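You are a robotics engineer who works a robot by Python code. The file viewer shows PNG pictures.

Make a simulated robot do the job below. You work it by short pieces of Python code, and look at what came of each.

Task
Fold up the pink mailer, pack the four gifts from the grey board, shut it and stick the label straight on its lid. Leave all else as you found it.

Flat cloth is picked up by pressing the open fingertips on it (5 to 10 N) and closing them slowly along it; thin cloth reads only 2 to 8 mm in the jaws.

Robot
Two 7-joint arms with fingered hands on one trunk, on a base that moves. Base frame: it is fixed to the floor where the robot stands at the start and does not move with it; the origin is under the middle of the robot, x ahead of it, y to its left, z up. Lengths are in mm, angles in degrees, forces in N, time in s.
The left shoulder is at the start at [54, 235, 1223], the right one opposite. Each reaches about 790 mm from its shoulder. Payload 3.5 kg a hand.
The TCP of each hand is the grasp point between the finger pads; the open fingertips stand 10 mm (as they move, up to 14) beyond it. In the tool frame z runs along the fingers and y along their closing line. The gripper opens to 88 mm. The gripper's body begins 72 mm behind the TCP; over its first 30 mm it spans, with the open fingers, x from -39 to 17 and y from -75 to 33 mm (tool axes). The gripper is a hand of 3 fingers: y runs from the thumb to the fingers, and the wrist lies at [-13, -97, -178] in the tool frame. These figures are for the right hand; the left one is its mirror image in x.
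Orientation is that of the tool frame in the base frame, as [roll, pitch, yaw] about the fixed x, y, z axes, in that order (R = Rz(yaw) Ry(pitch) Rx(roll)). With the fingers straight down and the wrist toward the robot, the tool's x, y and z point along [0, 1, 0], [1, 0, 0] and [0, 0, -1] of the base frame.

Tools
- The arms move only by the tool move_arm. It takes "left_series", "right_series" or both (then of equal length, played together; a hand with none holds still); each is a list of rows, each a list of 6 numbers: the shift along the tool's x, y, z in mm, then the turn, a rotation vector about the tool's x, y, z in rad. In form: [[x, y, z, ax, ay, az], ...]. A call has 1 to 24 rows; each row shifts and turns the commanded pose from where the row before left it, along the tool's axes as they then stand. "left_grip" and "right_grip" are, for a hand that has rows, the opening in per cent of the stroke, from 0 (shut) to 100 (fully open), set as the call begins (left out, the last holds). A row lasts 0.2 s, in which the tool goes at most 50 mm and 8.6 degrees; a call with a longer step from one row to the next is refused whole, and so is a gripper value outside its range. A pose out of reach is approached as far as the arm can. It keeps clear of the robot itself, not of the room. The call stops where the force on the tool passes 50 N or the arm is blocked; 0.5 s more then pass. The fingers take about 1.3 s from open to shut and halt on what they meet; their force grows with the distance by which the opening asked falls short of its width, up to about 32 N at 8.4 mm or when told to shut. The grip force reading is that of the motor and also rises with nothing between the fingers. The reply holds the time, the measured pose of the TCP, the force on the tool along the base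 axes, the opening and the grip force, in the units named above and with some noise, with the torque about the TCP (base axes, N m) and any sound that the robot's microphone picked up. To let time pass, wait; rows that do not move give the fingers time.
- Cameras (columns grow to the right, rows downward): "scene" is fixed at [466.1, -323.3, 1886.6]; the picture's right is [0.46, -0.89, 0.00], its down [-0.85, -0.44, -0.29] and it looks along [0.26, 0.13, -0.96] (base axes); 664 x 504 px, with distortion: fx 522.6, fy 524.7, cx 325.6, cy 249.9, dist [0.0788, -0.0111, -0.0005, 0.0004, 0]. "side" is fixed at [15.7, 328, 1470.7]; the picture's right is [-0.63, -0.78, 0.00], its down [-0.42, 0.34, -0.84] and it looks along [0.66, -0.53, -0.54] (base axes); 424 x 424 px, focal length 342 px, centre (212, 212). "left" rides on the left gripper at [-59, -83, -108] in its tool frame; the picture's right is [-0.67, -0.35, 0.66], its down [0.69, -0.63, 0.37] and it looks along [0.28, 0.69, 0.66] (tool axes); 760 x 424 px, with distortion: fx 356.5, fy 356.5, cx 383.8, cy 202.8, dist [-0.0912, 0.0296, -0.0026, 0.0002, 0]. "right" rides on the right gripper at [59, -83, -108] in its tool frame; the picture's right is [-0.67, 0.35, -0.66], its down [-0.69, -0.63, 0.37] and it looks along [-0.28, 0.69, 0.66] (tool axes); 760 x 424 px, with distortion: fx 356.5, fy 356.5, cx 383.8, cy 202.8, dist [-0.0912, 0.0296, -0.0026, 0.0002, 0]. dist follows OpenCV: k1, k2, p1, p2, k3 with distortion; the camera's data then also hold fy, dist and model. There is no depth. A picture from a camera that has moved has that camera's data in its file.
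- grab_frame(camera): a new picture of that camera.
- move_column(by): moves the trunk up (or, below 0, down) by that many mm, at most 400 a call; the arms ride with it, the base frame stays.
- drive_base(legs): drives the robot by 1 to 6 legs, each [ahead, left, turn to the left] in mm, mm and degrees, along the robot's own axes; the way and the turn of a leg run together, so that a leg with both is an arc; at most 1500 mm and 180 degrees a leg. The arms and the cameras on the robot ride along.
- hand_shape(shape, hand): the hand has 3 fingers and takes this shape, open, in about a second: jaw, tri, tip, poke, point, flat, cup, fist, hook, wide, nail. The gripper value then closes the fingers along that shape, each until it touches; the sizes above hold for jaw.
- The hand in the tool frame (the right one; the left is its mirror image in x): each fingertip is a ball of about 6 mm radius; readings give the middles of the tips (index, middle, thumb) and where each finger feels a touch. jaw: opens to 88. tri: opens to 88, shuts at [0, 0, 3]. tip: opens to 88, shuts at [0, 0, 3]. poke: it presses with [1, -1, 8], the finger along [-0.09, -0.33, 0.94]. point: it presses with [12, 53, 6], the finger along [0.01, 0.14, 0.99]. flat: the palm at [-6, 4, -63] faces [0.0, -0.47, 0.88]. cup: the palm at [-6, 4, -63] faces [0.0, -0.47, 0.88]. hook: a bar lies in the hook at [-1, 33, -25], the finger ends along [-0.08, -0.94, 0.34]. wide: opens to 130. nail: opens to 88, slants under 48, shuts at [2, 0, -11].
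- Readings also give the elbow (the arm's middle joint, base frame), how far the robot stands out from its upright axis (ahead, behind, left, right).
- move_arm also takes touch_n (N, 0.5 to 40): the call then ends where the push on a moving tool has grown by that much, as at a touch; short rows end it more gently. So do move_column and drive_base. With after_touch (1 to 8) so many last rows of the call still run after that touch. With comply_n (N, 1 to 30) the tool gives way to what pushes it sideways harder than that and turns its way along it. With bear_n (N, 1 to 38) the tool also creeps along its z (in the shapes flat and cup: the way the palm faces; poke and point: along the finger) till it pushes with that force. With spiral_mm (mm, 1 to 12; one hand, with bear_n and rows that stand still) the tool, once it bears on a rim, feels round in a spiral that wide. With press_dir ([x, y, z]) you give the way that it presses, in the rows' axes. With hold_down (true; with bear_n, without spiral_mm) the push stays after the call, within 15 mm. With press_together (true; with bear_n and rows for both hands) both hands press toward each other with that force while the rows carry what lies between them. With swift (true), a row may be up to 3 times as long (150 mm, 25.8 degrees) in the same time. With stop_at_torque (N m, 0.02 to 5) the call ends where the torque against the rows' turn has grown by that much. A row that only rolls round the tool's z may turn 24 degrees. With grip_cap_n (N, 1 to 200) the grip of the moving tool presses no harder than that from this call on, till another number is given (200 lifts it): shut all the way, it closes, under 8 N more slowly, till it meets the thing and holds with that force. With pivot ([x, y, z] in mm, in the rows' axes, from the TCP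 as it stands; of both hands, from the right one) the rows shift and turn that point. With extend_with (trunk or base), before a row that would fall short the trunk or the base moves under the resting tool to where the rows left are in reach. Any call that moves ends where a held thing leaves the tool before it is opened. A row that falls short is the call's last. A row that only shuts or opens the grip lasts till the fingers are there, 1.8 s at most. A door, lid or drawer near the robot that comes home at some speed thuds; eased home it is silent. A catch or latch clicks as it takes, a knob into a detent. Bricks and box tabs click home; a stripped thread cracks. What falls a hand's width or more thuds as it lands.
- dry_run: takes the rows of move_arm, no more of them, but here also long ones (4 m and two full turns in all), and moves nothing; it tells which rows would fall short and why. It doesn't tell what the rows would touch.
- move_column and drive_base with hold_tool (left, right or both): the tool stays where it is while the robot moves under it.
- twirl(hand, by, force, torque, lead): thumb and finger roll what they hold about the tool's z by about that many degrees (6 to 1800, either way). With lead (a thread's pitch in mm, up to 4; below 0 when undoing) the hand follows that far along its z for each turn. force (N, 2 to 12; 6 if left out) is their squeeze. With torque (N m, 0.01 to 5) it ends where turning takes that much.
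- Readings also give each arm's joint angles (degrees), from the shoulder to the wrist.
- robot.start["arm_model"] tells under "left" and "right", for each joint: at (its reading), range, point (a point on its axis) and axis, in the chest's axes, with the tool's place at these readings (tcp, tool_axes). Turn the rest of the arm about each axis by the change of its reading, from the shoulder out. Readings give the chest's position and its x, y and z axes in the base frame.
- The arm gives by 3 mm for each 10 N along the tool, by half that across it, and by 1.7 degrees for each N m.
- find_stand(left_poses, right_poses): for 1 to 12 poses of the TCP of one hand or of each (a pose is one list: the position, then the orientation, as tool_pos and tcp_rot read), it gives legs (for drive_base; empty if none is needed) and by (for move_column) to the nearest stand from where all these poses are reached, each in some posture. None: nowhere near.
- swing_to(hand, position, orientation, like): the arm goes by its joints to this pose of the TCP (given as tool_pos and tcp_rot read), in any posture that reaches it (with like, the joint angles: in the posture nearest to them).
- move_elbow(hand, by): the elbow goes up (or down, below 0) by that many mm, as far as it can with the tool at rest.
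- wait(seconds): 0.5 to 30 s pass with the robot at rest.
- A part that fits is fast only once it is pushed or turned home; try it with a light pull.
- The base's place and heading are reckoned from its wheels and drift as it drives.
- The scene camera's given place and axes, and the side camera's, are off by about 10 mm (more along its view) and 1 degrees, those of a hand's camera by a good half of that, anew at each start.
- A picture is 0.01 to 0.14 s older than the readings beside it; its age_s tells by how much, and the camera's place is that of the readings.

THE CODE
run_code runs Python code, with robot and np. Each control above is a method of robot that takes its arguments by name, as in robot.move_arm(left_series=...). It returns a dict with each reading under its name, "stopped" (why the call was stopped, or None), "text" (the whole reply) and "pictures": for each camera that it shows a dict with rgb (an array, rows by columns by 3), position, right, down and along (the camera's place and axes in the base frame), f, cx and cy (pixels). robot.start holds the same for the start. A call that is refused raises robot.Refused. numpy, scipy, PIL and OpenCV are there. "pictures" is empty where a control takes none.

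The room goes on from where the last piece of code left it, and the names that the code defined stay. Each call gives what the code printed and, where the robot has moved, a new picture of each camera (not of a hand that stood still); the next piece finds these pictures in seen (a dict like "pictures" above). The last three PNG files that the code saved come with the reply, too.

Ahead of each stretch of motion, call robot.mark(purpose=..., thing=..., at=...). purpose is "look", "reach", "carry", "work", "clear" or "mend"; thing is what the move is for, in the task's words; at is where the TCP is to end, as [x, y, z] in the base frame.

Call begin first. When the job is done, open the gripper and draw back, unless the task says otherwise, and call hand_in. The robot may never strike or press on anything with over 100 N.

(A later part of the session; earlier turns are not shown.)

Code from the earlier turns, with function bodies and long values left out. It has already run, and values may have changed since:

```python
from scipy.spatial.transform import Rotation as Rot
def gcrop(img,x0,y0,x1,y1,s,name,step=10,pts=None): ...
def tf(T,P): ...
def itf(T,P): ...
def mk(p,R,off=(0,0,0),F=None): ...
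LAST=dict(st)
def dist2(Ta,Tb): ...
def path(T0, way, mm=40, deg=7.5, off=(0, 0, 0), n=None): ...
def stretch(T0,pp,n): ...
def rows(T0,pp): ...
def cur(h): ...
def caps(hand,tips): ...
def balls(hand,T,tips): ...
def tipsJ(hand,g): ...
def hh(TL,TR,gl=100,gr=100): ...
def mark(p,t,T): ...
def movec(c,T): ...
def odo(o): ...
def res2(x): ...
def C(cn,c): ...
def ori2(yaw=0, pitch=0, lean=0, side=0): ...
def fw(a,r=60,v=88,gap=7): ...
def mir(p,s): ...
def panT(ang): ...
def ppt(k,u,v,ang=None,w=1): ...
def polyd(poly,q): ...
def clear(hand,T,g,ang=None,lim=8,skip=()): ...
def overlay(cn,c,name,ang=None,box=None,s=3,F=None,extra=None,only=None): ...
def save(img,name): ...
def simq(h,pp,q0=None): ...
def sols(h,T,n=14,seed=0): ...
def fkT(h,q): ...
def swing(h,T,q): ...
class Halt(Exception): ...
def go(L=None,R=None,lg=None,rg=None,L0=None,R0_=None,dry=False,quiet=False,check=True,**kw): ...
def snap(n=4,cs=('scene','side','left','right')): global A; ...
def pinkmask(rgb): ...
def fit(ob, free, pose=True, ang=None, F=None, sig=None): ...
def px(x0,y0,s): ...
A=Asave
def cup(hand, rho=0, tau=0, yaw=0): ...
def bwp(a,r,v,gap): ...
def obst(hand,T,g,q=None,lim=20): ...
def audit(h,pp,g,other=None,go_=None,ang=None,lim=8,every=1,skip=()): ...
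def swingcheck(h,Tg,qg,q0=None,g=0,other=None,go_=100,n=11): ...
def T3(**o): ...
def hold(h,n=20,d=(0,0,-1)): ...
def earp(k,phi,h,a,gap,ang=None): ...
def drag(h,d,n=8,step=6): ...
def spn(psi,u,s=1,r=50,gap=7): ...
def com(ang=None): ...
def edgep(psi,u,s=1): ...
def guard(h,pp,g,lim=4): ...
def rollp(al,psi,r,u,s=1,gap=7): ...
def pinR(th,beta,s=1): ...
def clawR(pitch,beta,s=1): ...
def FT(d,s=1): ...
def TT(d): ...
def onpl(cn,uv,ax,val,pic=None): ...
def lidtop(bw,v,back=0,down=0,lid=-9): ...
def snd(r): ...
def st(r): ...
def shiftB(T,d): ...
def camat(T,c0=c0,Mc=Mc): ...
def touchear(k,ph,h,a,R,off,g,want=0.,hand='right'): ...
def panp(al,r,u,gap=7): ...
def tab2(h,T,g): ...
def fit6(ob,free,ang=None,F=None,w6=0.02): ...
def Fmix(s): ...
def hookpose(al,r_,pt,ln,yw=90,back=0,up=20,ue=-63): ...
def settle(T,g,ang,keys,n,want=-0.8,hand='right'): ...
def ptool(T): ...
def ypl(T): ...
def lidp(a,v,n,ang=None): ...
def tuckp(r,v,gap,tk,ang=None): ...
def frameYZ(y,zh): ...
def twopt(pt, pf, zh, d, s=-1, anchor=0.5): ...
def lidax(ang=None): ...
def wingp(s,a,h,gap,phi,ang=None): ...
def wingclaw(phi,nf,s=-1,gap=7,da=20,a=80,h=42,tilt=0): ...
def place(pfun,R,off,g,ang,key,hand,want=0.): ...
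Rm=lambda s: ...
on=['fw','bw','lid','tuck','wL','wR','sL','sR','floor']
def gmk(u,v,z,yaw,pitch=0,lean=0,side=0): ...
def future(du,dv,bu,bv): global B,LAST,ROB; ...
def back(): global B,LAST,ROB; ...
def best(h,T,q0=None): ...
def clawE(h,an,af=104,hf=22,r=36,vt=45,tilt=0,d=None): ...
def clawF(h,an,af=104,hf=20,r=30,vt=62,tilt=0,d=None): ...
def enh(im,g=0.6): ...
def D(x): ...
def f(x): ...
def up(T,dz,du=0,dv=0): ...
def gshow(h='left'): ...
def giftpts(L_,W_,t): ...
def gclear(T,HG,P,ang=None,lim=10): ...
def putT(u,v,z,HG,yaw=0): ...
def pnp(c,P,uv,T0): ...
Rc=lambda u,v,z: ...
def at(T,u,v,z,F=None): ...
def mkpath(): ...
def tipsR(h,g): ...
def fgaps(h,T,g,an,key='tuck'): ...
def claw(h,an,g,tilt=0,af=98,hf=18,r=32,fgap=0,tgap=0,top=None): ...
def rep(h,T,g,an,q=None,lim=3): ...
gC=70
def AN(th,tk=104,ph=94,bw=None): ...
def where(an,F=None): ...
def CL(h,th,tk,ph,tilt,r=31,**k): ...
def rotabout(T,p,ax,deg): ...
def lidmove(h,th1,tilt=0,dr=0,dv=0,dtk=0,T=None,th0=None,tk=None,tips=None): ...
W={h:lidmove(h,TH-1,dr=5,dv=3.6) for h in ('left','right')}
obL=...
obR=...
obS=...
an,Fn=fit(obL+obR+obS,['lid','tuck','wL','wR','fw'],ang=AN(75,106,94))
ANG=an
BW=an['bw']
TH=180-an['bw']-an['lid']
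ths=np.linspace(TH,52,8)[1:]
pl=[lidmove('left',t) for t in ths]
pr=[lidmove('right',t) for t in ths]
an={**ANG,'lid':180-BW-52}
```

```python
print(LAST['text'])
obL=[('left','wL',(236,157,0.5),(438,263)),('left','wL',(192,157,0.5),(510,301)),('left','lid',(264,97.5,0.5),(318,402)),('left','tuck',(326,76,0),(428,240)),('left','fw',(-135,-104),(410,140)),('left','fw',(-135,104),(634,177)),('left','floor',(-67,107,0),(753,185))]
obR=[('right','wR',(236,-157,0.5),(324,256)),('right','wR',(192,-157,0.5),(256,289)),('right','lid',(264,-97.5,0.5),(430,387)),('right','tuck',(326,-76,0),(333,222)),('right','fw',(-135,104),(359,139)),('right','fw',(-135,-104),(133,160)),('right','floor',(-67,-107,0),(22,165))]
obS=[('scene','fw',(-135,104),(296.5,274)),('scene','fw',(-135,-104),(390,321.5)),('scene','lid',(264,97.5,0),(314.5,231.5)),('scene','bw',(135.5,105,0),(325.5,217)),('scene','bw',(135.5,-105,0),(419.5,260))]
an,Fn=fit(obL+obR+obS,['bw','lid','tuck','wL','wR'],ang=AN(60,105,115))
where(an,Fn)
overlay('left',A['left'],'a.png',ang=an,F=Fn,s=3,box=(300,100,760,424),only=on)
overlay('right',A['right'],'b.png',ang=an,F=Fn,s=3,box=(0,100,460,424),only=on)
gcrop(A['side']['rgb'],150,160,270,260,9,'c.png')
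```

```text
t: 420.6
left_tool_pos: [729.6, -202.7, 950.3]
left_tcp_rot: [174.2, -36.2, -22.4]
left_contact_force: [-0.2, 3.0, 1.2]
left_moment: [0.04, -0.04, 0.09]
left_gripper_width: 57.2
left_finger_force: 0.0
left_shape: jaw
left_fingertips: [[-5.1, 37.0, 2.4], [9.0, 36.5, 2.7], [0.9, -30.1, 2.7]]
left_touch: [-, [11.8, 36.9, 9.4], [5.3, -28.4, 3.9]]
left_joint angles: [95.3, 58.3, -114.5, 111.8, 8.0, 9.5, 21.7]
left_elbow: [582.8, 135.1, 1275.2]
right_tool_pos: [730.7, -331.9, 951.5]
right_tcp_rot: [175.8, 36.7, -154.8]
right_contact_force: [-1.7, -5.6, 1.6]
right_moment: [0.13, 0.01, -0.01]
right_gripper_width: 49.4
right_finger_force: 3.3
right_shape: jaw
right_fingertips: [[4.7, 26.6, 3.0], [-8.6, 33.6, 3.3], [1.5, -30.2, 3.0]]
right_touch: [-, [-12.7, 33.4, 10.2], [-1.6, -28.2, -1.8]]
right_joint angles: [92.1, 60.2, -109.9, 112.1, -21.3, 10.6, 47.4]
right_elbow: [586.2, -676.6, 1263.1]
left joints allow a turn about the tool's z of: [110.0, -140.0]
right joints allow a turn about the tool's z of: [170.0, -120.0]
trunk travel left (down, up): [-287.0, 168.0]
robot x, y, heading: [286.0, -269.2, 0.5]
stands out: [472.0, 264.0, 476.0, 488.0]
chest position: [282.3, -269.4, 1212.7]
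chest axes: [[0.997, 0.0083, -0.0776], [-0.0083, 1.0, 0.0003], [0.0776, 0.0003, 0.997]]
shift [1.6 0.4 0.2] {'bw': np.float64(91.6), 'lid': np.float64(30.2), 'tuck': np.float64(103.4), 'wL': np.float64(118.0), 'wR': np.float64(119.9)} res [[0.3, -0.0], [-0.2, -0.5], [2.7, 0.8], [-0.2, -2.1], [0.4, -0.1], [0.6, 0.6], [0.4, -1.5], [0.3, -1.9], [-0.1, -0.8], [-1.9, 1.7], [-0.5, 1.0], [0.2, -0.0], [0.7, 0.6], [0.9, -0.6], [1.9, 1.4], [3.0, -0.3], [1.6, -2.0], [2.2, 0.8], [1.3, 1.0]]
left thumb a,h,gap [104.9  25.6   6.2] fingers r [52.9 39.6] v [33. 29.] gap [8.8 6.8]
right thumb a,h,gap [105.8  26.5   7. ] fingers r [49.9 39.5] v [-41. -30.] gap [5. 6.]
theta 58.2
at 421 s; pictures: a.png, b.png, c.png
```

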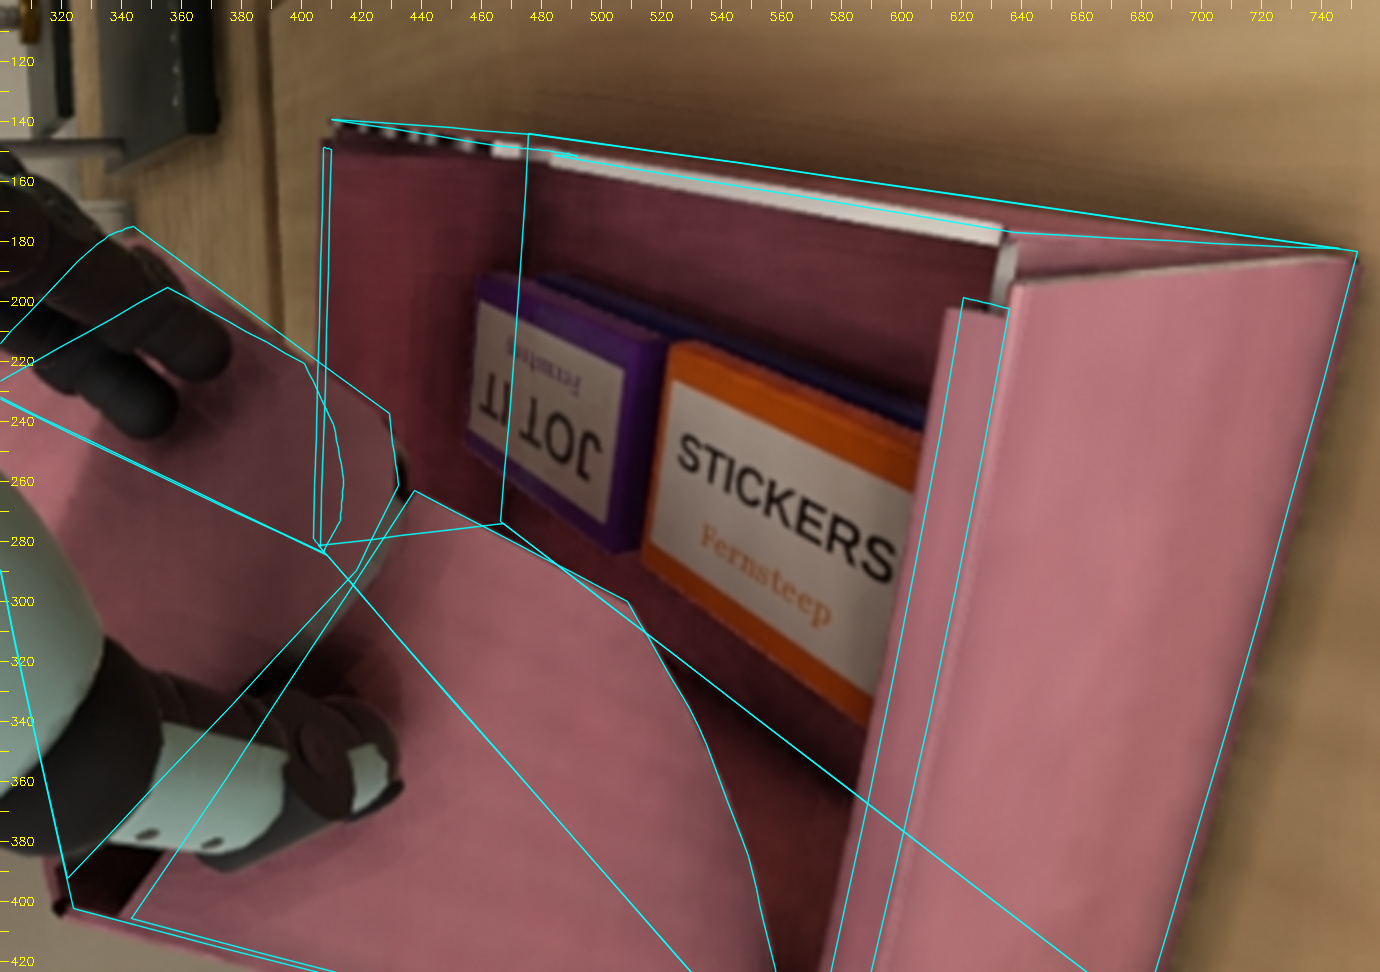

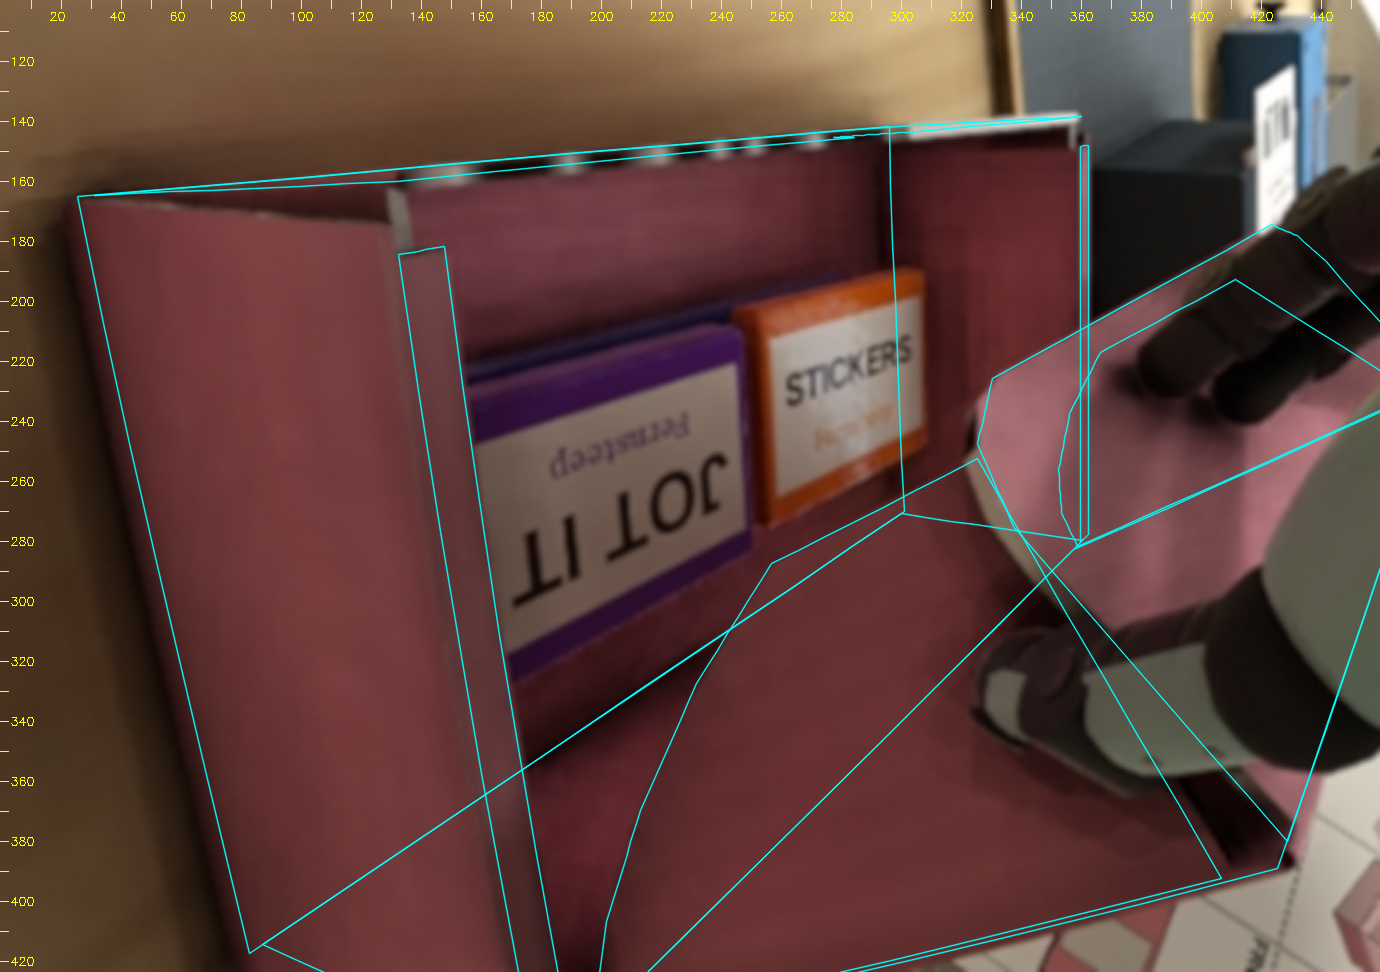

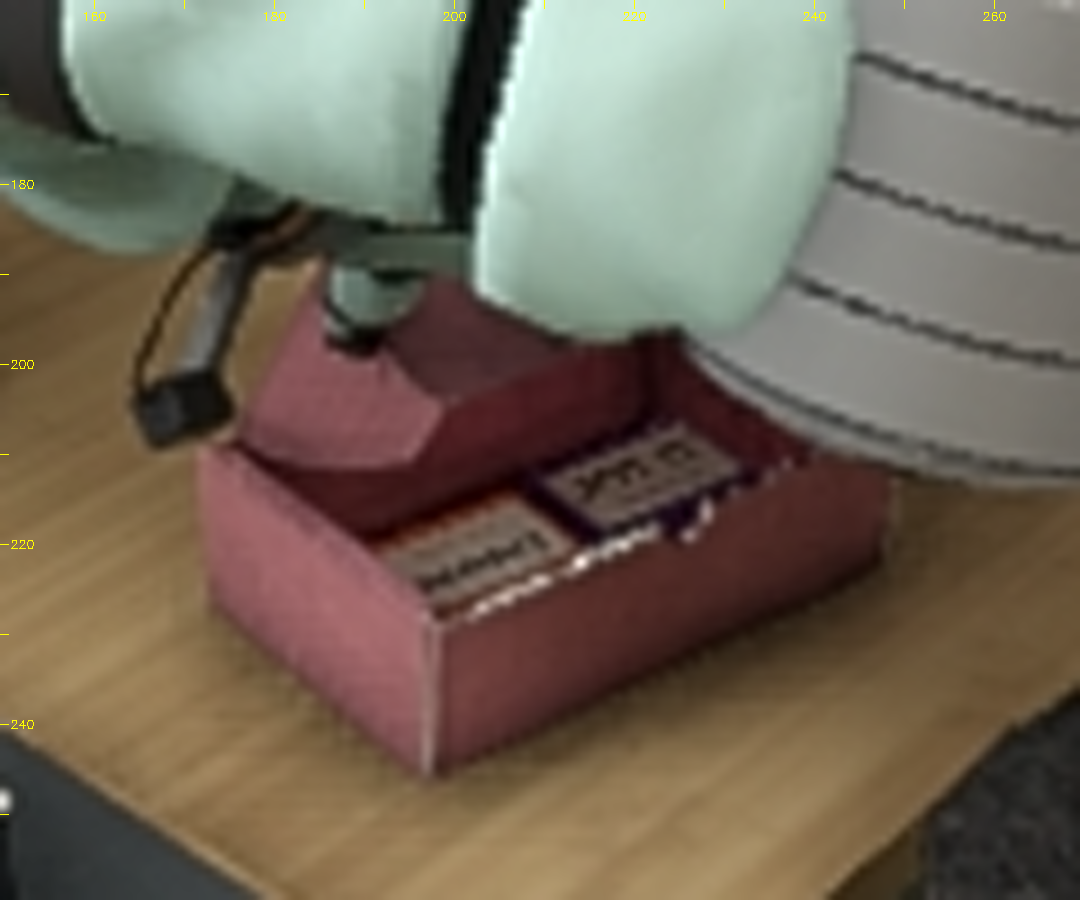

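```python
B=Fn; ANG=an; BW=an['bw']; TH=180-an['bw']-an['lid']; gD=76
a1=AN(TH,104,97)
R1=claw('right',a1,gD,0,af=105.8,hf=26.5,r=37,fgap=-0.5)
def clawP(h,an,g,af,hf,a_,n_,tilt,tgap=0):
    # thumb on the wing, the middle between the fingertips at (a_, n_) in the lid's frame
    s=1 if h=='left' else -1; tp=tipsR(h,g); d=tp[0,1]-tp[2,1]
    pt=wingp(s,af,hf,7+tgap,an['wL' if s>0 else 'wR'],an); dd,nn=lidax(an)
    pf=lidp(a_,0,n_,an); pf[1]=pt[1]-s*np.sqrt(d*d-(pf[0]-pt[0])**2-(pf[2]-pt[2])**2)
    y=(pf-pt)/np.linalg.norm(pf-pt); z=np.cross(y,nn); z*=-np.sign(z@dd); z/=np.linalg.norm(z); x=np.cross(y,z); x*=np.sign(x@nn)
    return mk(pt,frameYZ(y,z*np.cos(np.radians(tilt))+x*np.sin(np.radians(tilt))),tp[2])
def lidtips(h,T,g,an):
    q=itf(B@panT(an)['lid'],tf(T,tipsR(h,g))); return np.round(np.c_[q[:,0]-135.5,q[:,1],q[:,2]-1],1).tolist()
print('R',dist2(cur('right'),R1),rep('right',R1,gD,a1),lidtips('right',R1,gD,a1))
LW=[]
for a_,n_,t in [(137,42,4),(146,16,16),(143,-10,30),(128,-20,40),(114,-17,45),(112,-11,45)]:
    T=clawP('left',a1,gD,105,25.6,a_,n_,t); LW.append(T)
    print(ypl(T),lidtips('left',T,gD,a1),clear('left',T,tipsR('left',gD),a1,lim=6),hh(T,R1,gD,gD),obst('left',T,gD,None,30))
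pp=path(cur('left'),LW,10,6); print(len(pp),simq('left',pp)[::3])
```

```text
R (np.float64(3.8126488352614865), np.float64(13.227276136779519)) ([-26, -64, 154], [98.0, 16.0, 34.0], 'r', [42.0, 28.0], 'v', -26, 'gap', [2.3, -0.5], [('tuck', 'midD', -1.0), ('wR', 'thD', -1.5)], []) [[127.4, -26.3, 42.9], [128.0, -24.4, 29.1], [105.8, -101.2, 27.2]]
[257.9  24.   32.8] [[136.6, 31.3, 46.9], [136.9, 28.4, 33.2], [105.0, 101.3, 26.3]] [('tuck', 'thD', 4.3), ('wL', 'thD', -1.5)] (40, 'midD', 'midD') []
[267.9  32.1  14.3] [[147.3, 34.1, 20.8], [143.1, 33.6, 7.5], [105.0, 101.3, 26.3]] [('wL', 'thD', -1.5)] (47, 'idxD', 'midD') []
[-86.3  41.3  -7.7] [[146.0, 41.2, -6.0], [137.1, 42.1, -16.8], [105.0, 101.3, 26.3]] [('wL', 'thD', -1.5)] (62, 'idxD', 'midD') []
[-79.2  39.4 -18.9] [[131.6, 39.9, -16.7], [121.0, 42.5, -25.4], [105.0, 101.3, 26.3]] [('wL', 'thD', -1.5)] (66, 'idxD', 'midD') []
[-73.4  29.9 -20. ] [[117.6, 33.8, -13.9], [107.0, 37.8, -22.2], [105.0, 101.3, 26.3]] [('wL', 'thD', -1.5)] (60, 'idxD', 'midD') []
[-75.   24.5 -17.9] [[115.5, 30.1, -7.7], [105.2, 33.8, -16.4], [105.0, 101.3, 26.3]] [('lid', 'idxD', 0.2), ('wL', 'thD', -1.5)] (54, 'idxD', 'midD') []
17 [([92, 59, -112, 110, 9, 13, 21], np.float64(0.0), [-171, 413, 463]), ([88, 60, -109, 105, 12, 27, 24], np.float64(0.0), [-176, 421, 449]), ([86, 59, -109, 98, 15, 39, 29], np.float64(0.0), [-173, 419, 438]), ([85, 57, -110, 91, 17, 49, 36], np.float64(0.0), [-168, 412, 428]), ([87, 55, -113, 90, 22, 48, 46], np.float64(0.0), [-163, 405, 432]), ([97, 52, -122, 92, 26, 36, 61], np.float64(0.0), [-152, 380, 470])]
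at 421 s; pictures: none, as the robot has not moved
```

```python
r=go(L=stretch(cur('left'),[LW[0]],4),R=stretch(cur('right'),[R1],4),lg=gD,rg=gD)
print(LAST['left_fingertips'],LAST['right_fingertips'])
snap(3)
overlay('left',A['left'],'a.png',ang=a1,s=3,box=(300,100,760,424),only=on)
overlay('right',A['right'],'b.png',ang=a1,s=3,box=(0,100,460,424),only=on)
overlay('scene',A['scene'],'c.png',ang=a1,box=(270,190,440,340),s=6,only=on)
```

```text
t 422.0 stopped None
left tcpB [-29.8  65.7 157.8] F [0.2 1.  0.8] w 66.8 ff 0.0 tipsB [[-47.5, 30.5, 161.5], [-36.2, 29.0, 168.5], [-12.5, 101.6, 146.7]] q [90.0, 61.0, -110.0, 110.0, 10.0, 17.0, 21.0] elb [576.0, 151.0, 1258.0]
right tcpB [-26.1 -62.1 154.1] F [-1.8  0.5  1.1] w 66.0 ff 11.2 tipsB [[-38.1, -28.5, 153.9], [-28.1, -20.8, 164.1], [-14.4, -95.6, 146.1]] q [88.0, 62.0, -107.0, 115.0, -14.0, 2.0, 54.0] elb [580.0, -689.0, 1252.0]
  > left_touch: [-, -, [1.7, -36.2, 4.1]]
  > right_touch: [[3.5, 32.6, 9.0], [-12.8, 40.9, 8.3], [-1.7, -30.6, 5.5]]
  > left joints allow a turn about the tool's z of: [130.0, -140.0]
  > right joints allow a turn about the tool's z of: [160.0, -140.0]
[[-5.0, 39.1, 3.5], [8.3, 37.7, 3.2], [0.6, -41.3, 2.1]] [[5.3, 35.1, 3.7], [-9.7, 41.3, 2.7], [-0.5, -36.3, 2.8]]
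at 422 s; pictures: scene, right, left, side, a.png, b.png, c.png
```

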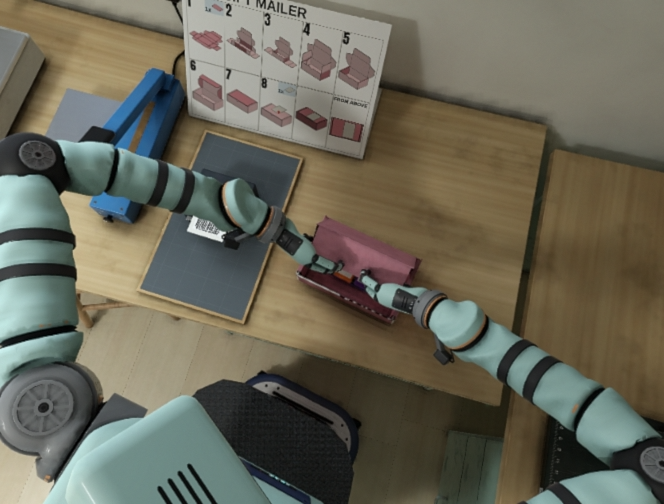

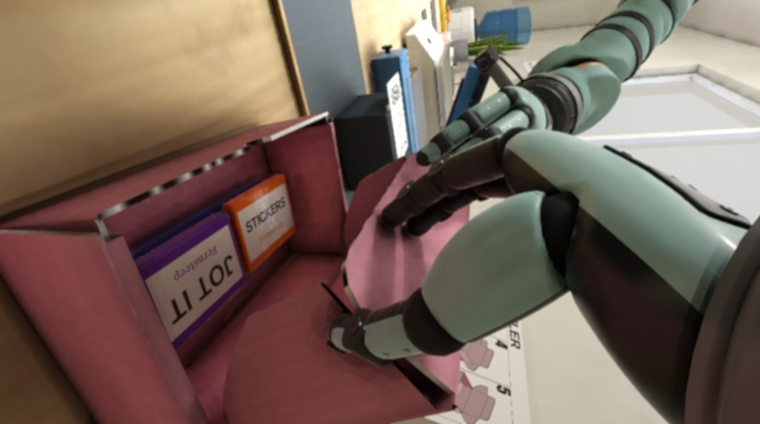

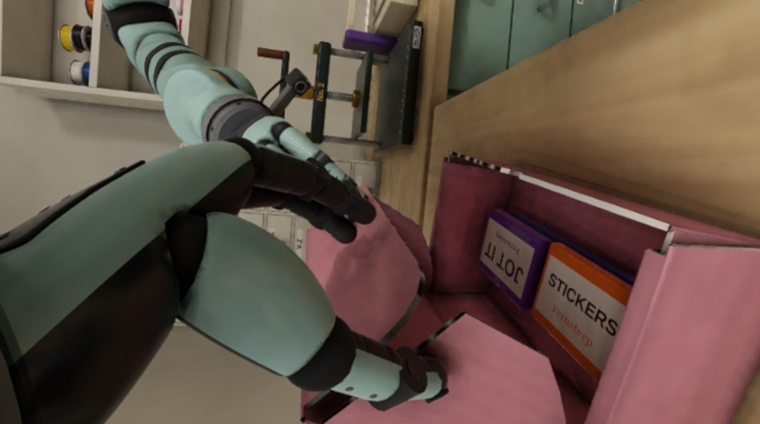

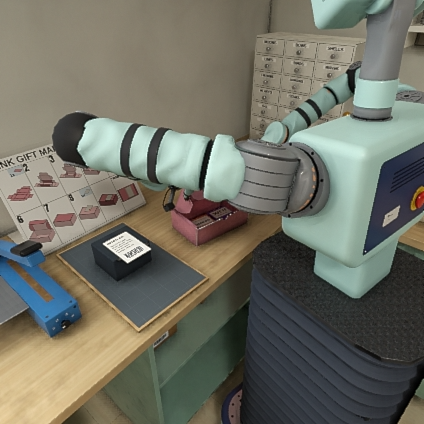

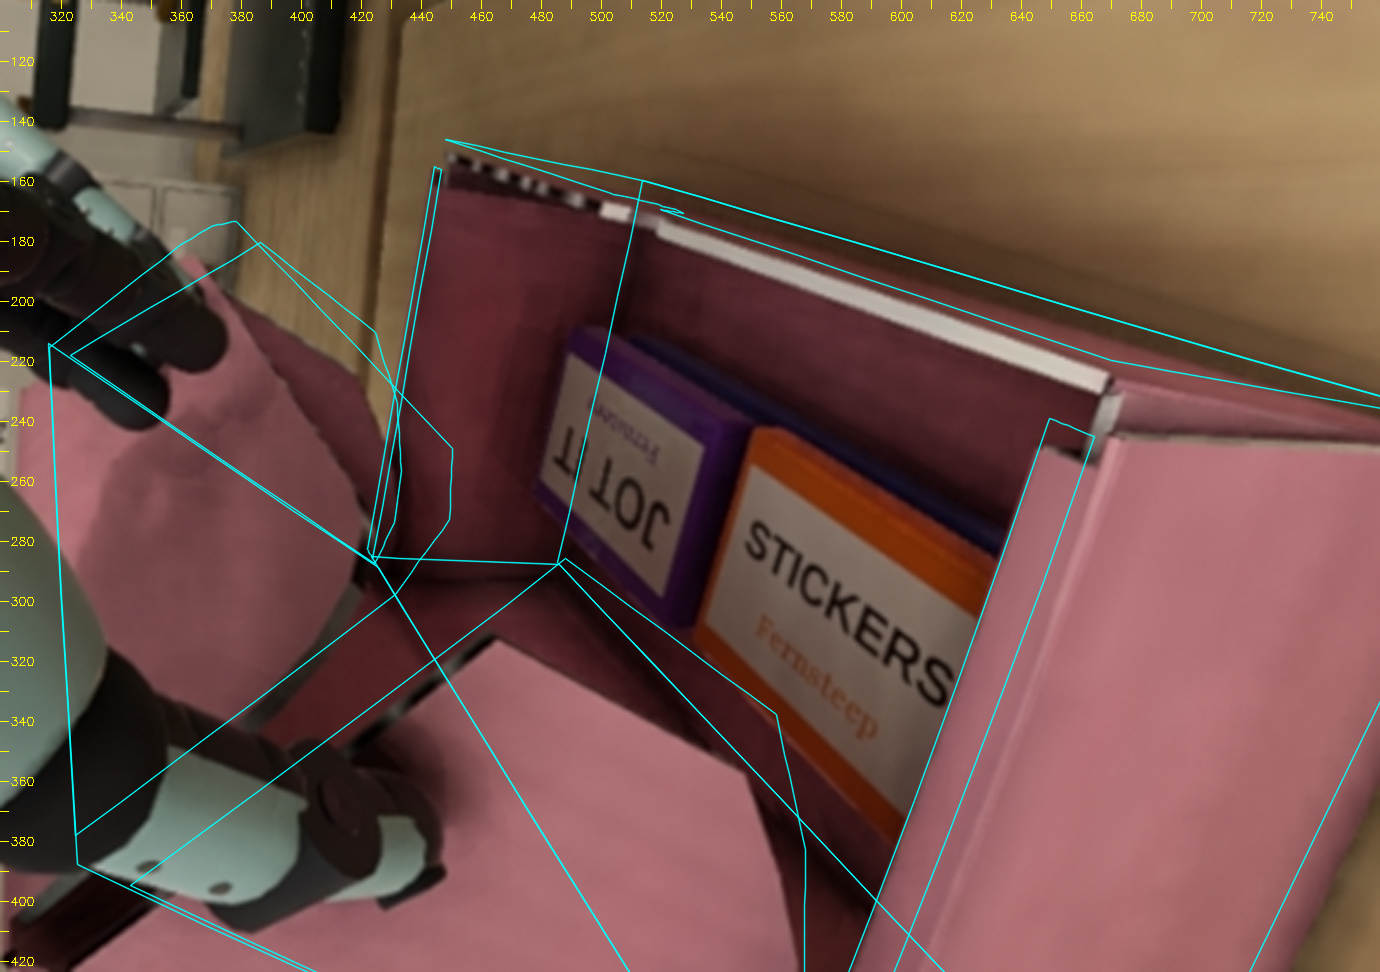

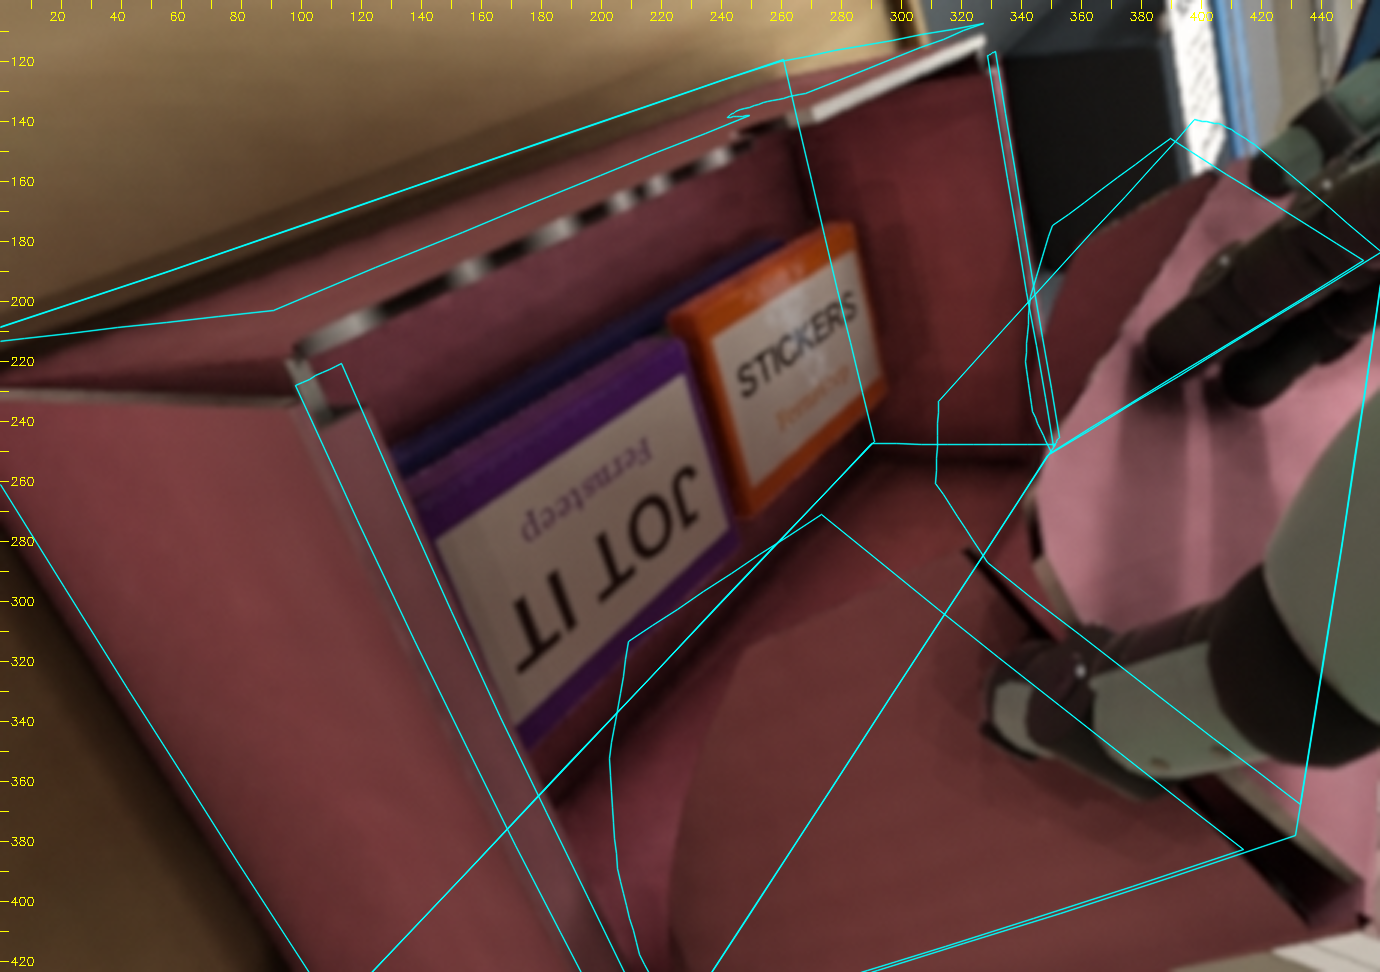

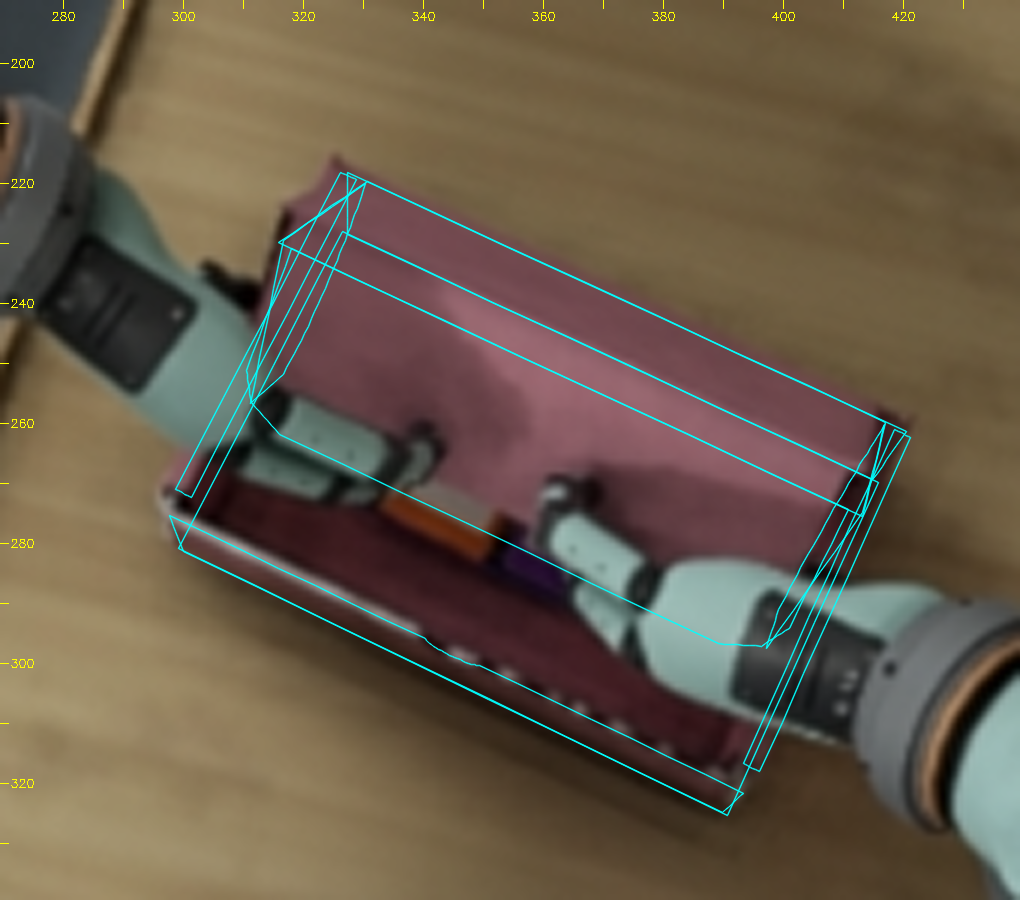

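```python
obL=[('left','wL',(236,157,0.5),(465,313)),('left','wL',(192,157,0.5),(548,357)),('left','tuck',(326,-76,0),(363,185)),('left','tuck',(326,76,0),(417,266)),('left','fw',(-135,-104),(450,152)),('left','fw',(-135,104),(669,227))]
obR=[('right','wR',(236,-157,0.5),(322,284)),('right','wR',(192,-157,0.5),(249,316)),('right','lid',(264,-97.5,0.5),(454,406)),('right','tuck',(326,-76,0),(346,250)),('right','fw',(-135,104),(327,113)),('right','fw',(-135,-104),(98,216))]
obS=[('scene','fw',(-135,104),(297,272.5)),('scene','fw',(-135,-104),(391,319.5)),('scene','lid',(264,97.5,0),(317,224)),('scene','bw',(135.5,105,0),(325.5,215.8)),('scene','bw',(135.5,-105,0),(420.5,258.5))]
an,Fn=fit(obL+obR+obS,['bw','lid','tuck','wL','wR'],ang=AN(64,103,105))
where(an,Fn)
a6,F6=fit6(obL+obR+obS,['bw','lid','tuck','wL','wR'],ang=an,F=Fn,w6=0.05); where(a6,F6)
overlay('left',A['left'],'a.png',ang=an,F=Fn,s=3,box=(280,100,760,424),only=on)
overlay('right',A['right'],'b.png',ang=an,F=Fn,s=3,box=(0,100,500,424),only=on)
gcrop(A['side']['rgb'],150,160,270,260,9,'c.png')
```

```text
shift [3.4 2.1 0.8] {'bw': np.float64(91.1), 'lid': np.float64(25.4), 'tuck': np.float64(101.9), 'wL': np.float64(94.3), 'wR': np.float64(107.9)} res [[0.5, -0.1], [0.2, -0.6], [-0.7, -0.5], [0.2, 0.6], [-0.9, 0.3], [-0.2, -0.0], [-1.0, -0.9], [-0.2, -1.5], [-1.3, 0.2], [1.4, 2.2], [0.2, -1.3], [2.0, -0.6], [1.3, 1.8], [2.5, -0.8], [1.2, -2.1], [1.4, 0.4], [-0.0, -0.5]]
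left thumb a,h,gap [104.2  36.9   4.9] fingers r [60.2 47.1] v [29. 27.] gap [17.9 16.4]
right thumb a,h,gap [105.7  39.5  12.7] fingers r [58.3 44. ] v [-30. -22.] gap [6.7 8.3]
theta 63.5
pose [ 2.   0.3  0.7  0.3 -1.5  0.1] {'bw': 91.3, 'lid': 24.5, 'tuck': 103.4, 'wL': 92.3, 'wR': 107.2} res [[-0.1, -0.3], [-0.0, 0.4], [-0.3, -0.6], [-0.1, 0.0], [-0.1, 0.5], [0.3, 0.0], [-1.3, -1.2], [-0.2, -1.2], [0.1, -0.2], [0.3, 2.4], [-0.1, -1.3], [0.4, -0.1], [1.4, 1.9], [2.5, -0.7], [1.1, -1.5], [1.4, -0.1], [0.1, -0.8]]
left thumb a,h,gap [102.1  36.7   4.1] fingers r [59.3 46.2] v [30. 28.] gap [17.8 15.7]
right thumb a,h,gap [104.7  39.2  11.6] fingers r [57.6 43.3] v [-29. -22.] gap [6.8 7.8]
theta 64.2
at 422 s; pictures: a.png, b.png, c.png
```

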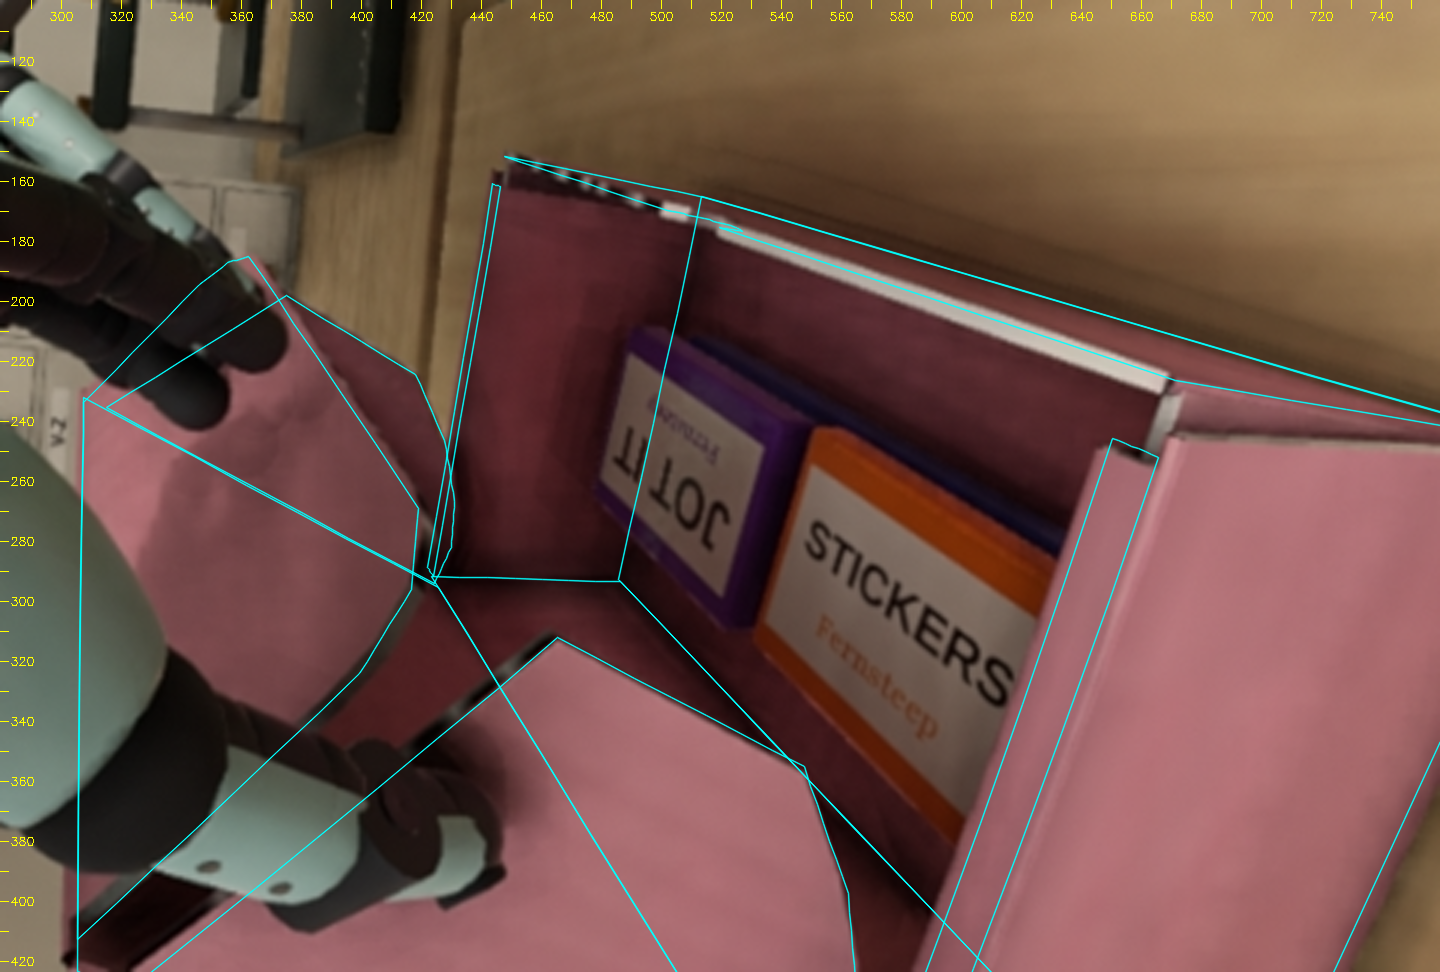

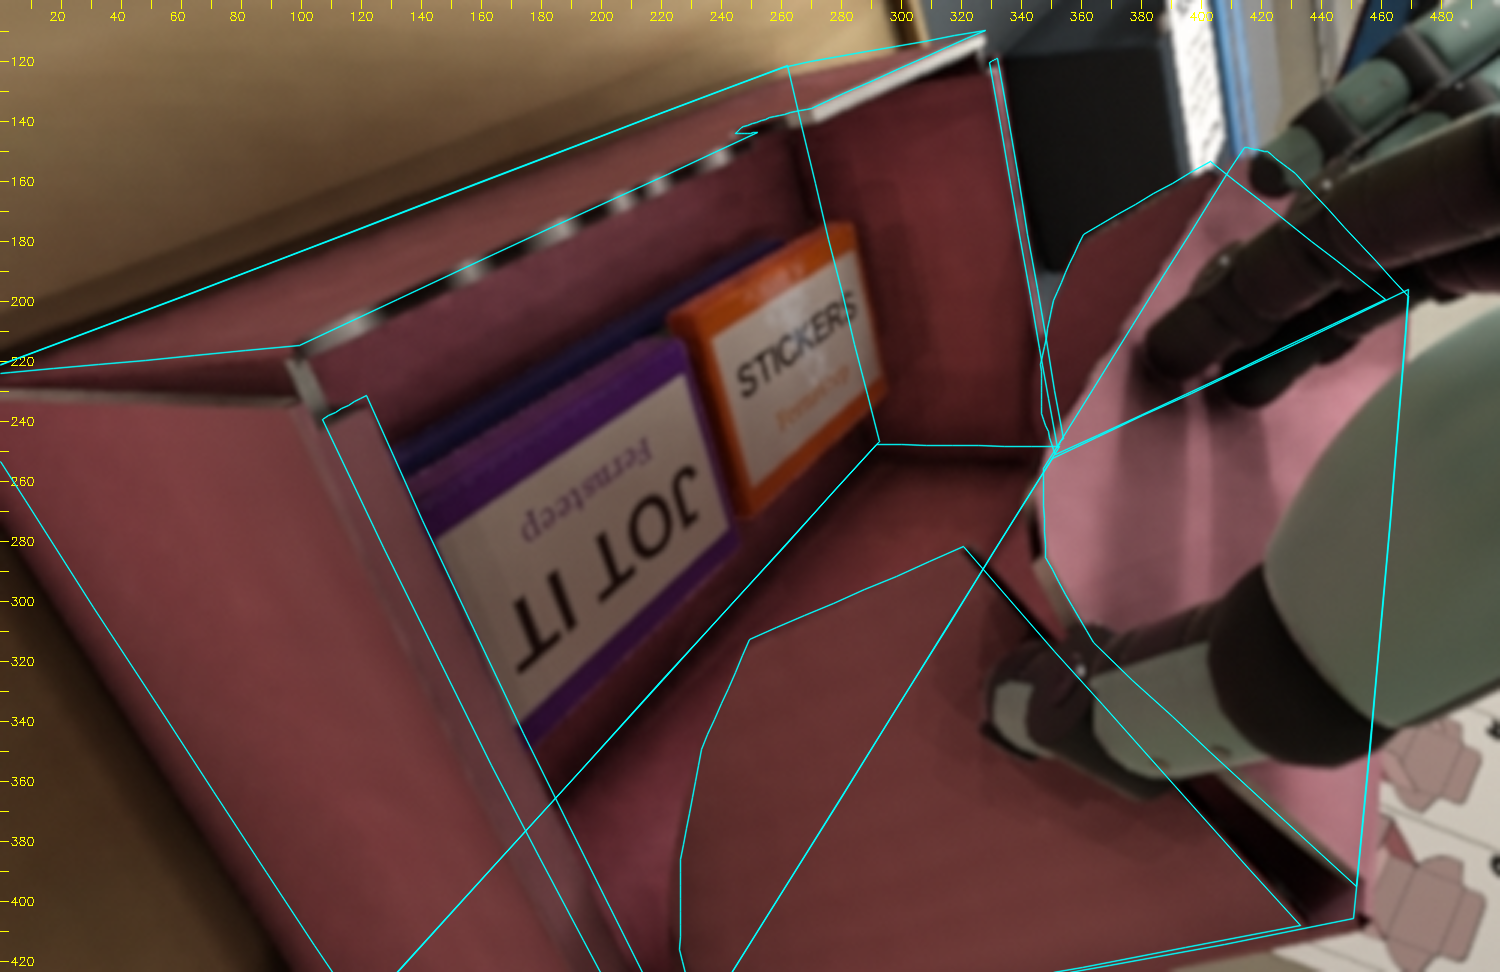

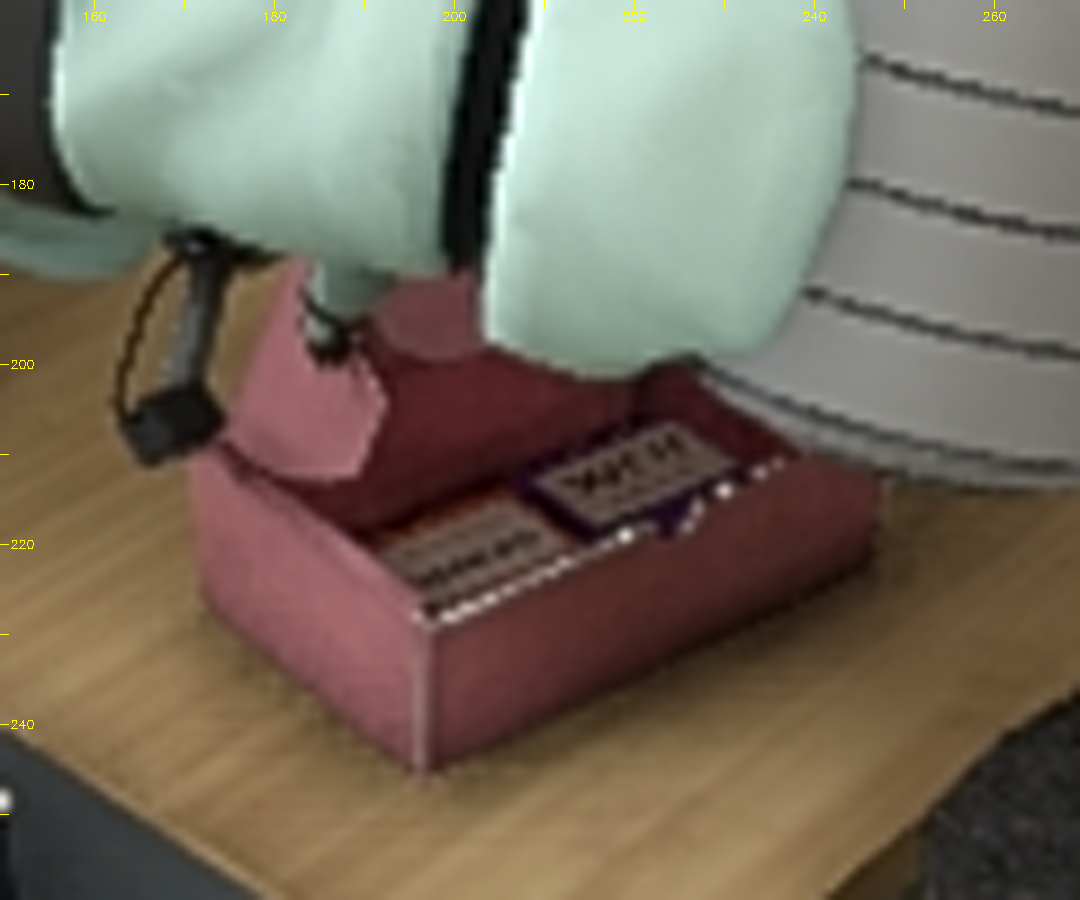

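```python
B=Fn; ANG=an; BW=an['bw']; TH=180-an['bw']-an['lid']
a1=dict(an); tpL=np.array(LAST['left_fingertips'])
print('now',lidtips('left',cur('left'),gD,a1),np.round(itf(B@panT(a1)['lid'],tf(cur('left'),tpL))-[135.5,0,1],1).tolist())
def rollpath(h,T0,specs,an,g,bias=(0,0)):
    s=1 if h=='left' else -1; key='wL' if s>0 else 'wR'; Wf=B@panT(an)[key]; nout=-Wf[:3,2]
    tp=tipsR(h,g); pt=tf(T0,tp[2]); Tl=B@panT(an)['lid']; out=[]; Tprev=T0; d=tp[0,1]-tp[2,1]
    for a_,n_,t in specs:
        p=pt.copy()
        for it in range(4):
            q=itf(Tl,p); pf=np.array([135.5+a_,0,1+n_]); pf[1]=q[1]-s*np.sqrt(d*d-(pf[0]-q[0])**2-(pf[2]-q[2])**2)
            y=Tl[:3,:3]@(pf-q)/d; dd,nn=Tl[:3,0],Tl[:3,2]
            z=np.cross(y,nn); z*=-np.sign(z@dd); z/=np.linalg.norm(z); x=np.cross(y,z); x*=np.sign(x@nn)
            R=frameYZ(y,z*np.cos(np.radians(t))+x*np.sin(np.radians(t)))
            w=Rot.from_matrix(R@Tprev[:3,:3].T).as_rotvec(); p=pt+np.cross(w,6*nout)+(bias[0]*dd+bias[1]*nn)/len(specs)
        pt=p; T=np.eye(4); T[:3,:3]=R; T[:3,3]=p-R@tp[2]; out.append(T); Tprev=T
    return out
SP=[(139,40,6),(143,24,12),(144,8,18),(140,-6,24),(131,-16,30),(119,-19,34),(111,-17,36)]
LW=rollpath('left',cur('left'),SP,a1,gD,bias=(-3,1))
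for T in LW: print(ypl(T),lidtips('left',T,gD,a1),clear('left',T,tipsR('left',gD),a1,lim=7),hh(T,cur('right'),gD,gD)[0],obst('left',T,gD,None,30))
pp=path(cur('left'),LW,10,6); print(len(pp),simq('left',pp)[::3])
```

```text
now [[134.1, 29.0, 62.7], [135.7, 25.9, 49.2], [104.1, 98.4, 38.0]] [[133.5, 29.1, 62.6], [134.8, 27.5, 49.4], [104.2, 99.7, 37.1]]
[266.8  26.3  21.4] [[139.2, 27.4, 45.0], [137.9, 26.7, 31.1], [103.6, 98.4, 39.2]] [('tuck', 'thD', 2.1), ('wL', 'thD', -4.7)] 39 []
[-86.4  33.   10.2] [[144.2, 31.3, 28.8], [140.2, 32.2, 15.4], [102.7, 98.3, 40.2]] [('tuck', 'thD', 4.2), ('wL', 'thD', -4.7)] 46 []
[-82.   42.   -2.7] [[146.2, 38.9, 12.4], [139.4, 40.8, 0.3], [101.6, 98.2, 41.1]] [('lid', 'midD', 3.5), ('tuck', 'midD', 3.5), ('wL', 'thD', -4.7)] 59 []
[-79.6  50.5 -15.7] [[143.1, 47.4, -2.3], [133.9, 49.9, -12.5], [100.7, 98.2, 41.9]] [('lid', 'midD', 6.1), ('tuck', 'midD', 6.1), ('wL', 'thD', -4.7)] 74 []
[-76.3  55.4 -26.6] [[134.7, 52.9, -13.0], [123.9, 56.2, -21.1], [100.3, 98.1, 42.7]] [('lid', 'idxD', 6.9), ('tuck', 'idxD', 6.9), ('wL', 'thD', -4.7)] 84 []
[-66.4  50.6 -29.1] [[122.6, 49.7, -16.3], [112.0, 55.3, -23.6], [101.0, 98.1, 43.0]] [('wL', 'thD', -4.7)] 83 []
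[-60.4  42.1 -25.8] [[114.2, 44.2, -14.2], [104.6, 51.1, -21.7], [101.6, 98.1, 42.9]] [('lid', 'idxD', 6.7), ('tuck', 'thD', 6.5), ('wL', 'thD', -4.7)] 78 []
18 [([89, 61, -109, 108, 12, 18, 23], np.float64(0.0), [-174, 422, 452]), ([86, 61, -106, 105, 17, 25, 27], np.float64(0.0), [-177, 427, 439]), ([82, 60, -105, 100, 21, 34, 30], np.float64(0.0), [-179, 431, 422]), ([78, 59, -103, 94, 24, 44, 34], np.float64(0.0), [-180, 430, 404]), ([75, 58, -103, 91, 29, 49, 40], np.float64(0.0), [-180, 429, 389]), ([77, 61, -103, 98, 44, 30, 45], np.float64(0.0), [-186, 438, 404])]
at 422 s; pictures: none, as the robot has not moved
```

```python
SP=[(139,40,6),(144,24,12),(147,8,18),(142,-7,24),(131,-17,30),(119,-19,34),(112,-17,36)]
LW=rollpath('left',cur('left'),SP,a1,gD,bias=(-3,1))
pp=path(cur('left'),LW,12,8); print(len(pp))
mark('work','lid of the pink mailer',LW[-1])
r=go(L=pp)
print(LAST['left_fingertips'],LAST['right_fingertips'])
snap(3)
overlay('left',A['left'],'a.png',s=2,only=on)
overlay('right',A['right'],'b.png',s=3,box=(0,100,500,424),only=on)
overlay('scene',A['scene'],'c.png',box=(270,190,440,340),s=6,only=on)
```

```text
15
t 426.5 stopped None
left tcpB [  6.3  73.1 161.6] F [0.5 0.9 0.4] w 66.9 ff 0.0 tipsB [[26.3, 43.6, 178.7], [35.9, 51.0, 173.2], [-18.4, 97.4, 140.5]] q [82.0, 61.0, -104.0, 102.0, 50.0, 19.0, 46.0] elb [566.0, 162.0, 1227.0]
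  > left_touch: [-, -, [-1.7, -35.7, 6.6]]
  > right_touch: [-, [-14.2, 35.5, 8.9], [-2.3, -29.4, 4.0]]
  > left joints allow a turn about the tool's z of: [290.0, -10.0]
[[-5.0, 39.1, 3.5], [8.3, 37.7, 3.2], [0.2, -40.4, 3.0]] [[4.3, 32.5, 4.3], [-9.3, 35.2, 2.8], [0.9, -35.6, 3.2]]
at 426 s; pictures: scene, left, side, a.png, b.png, c.png
```

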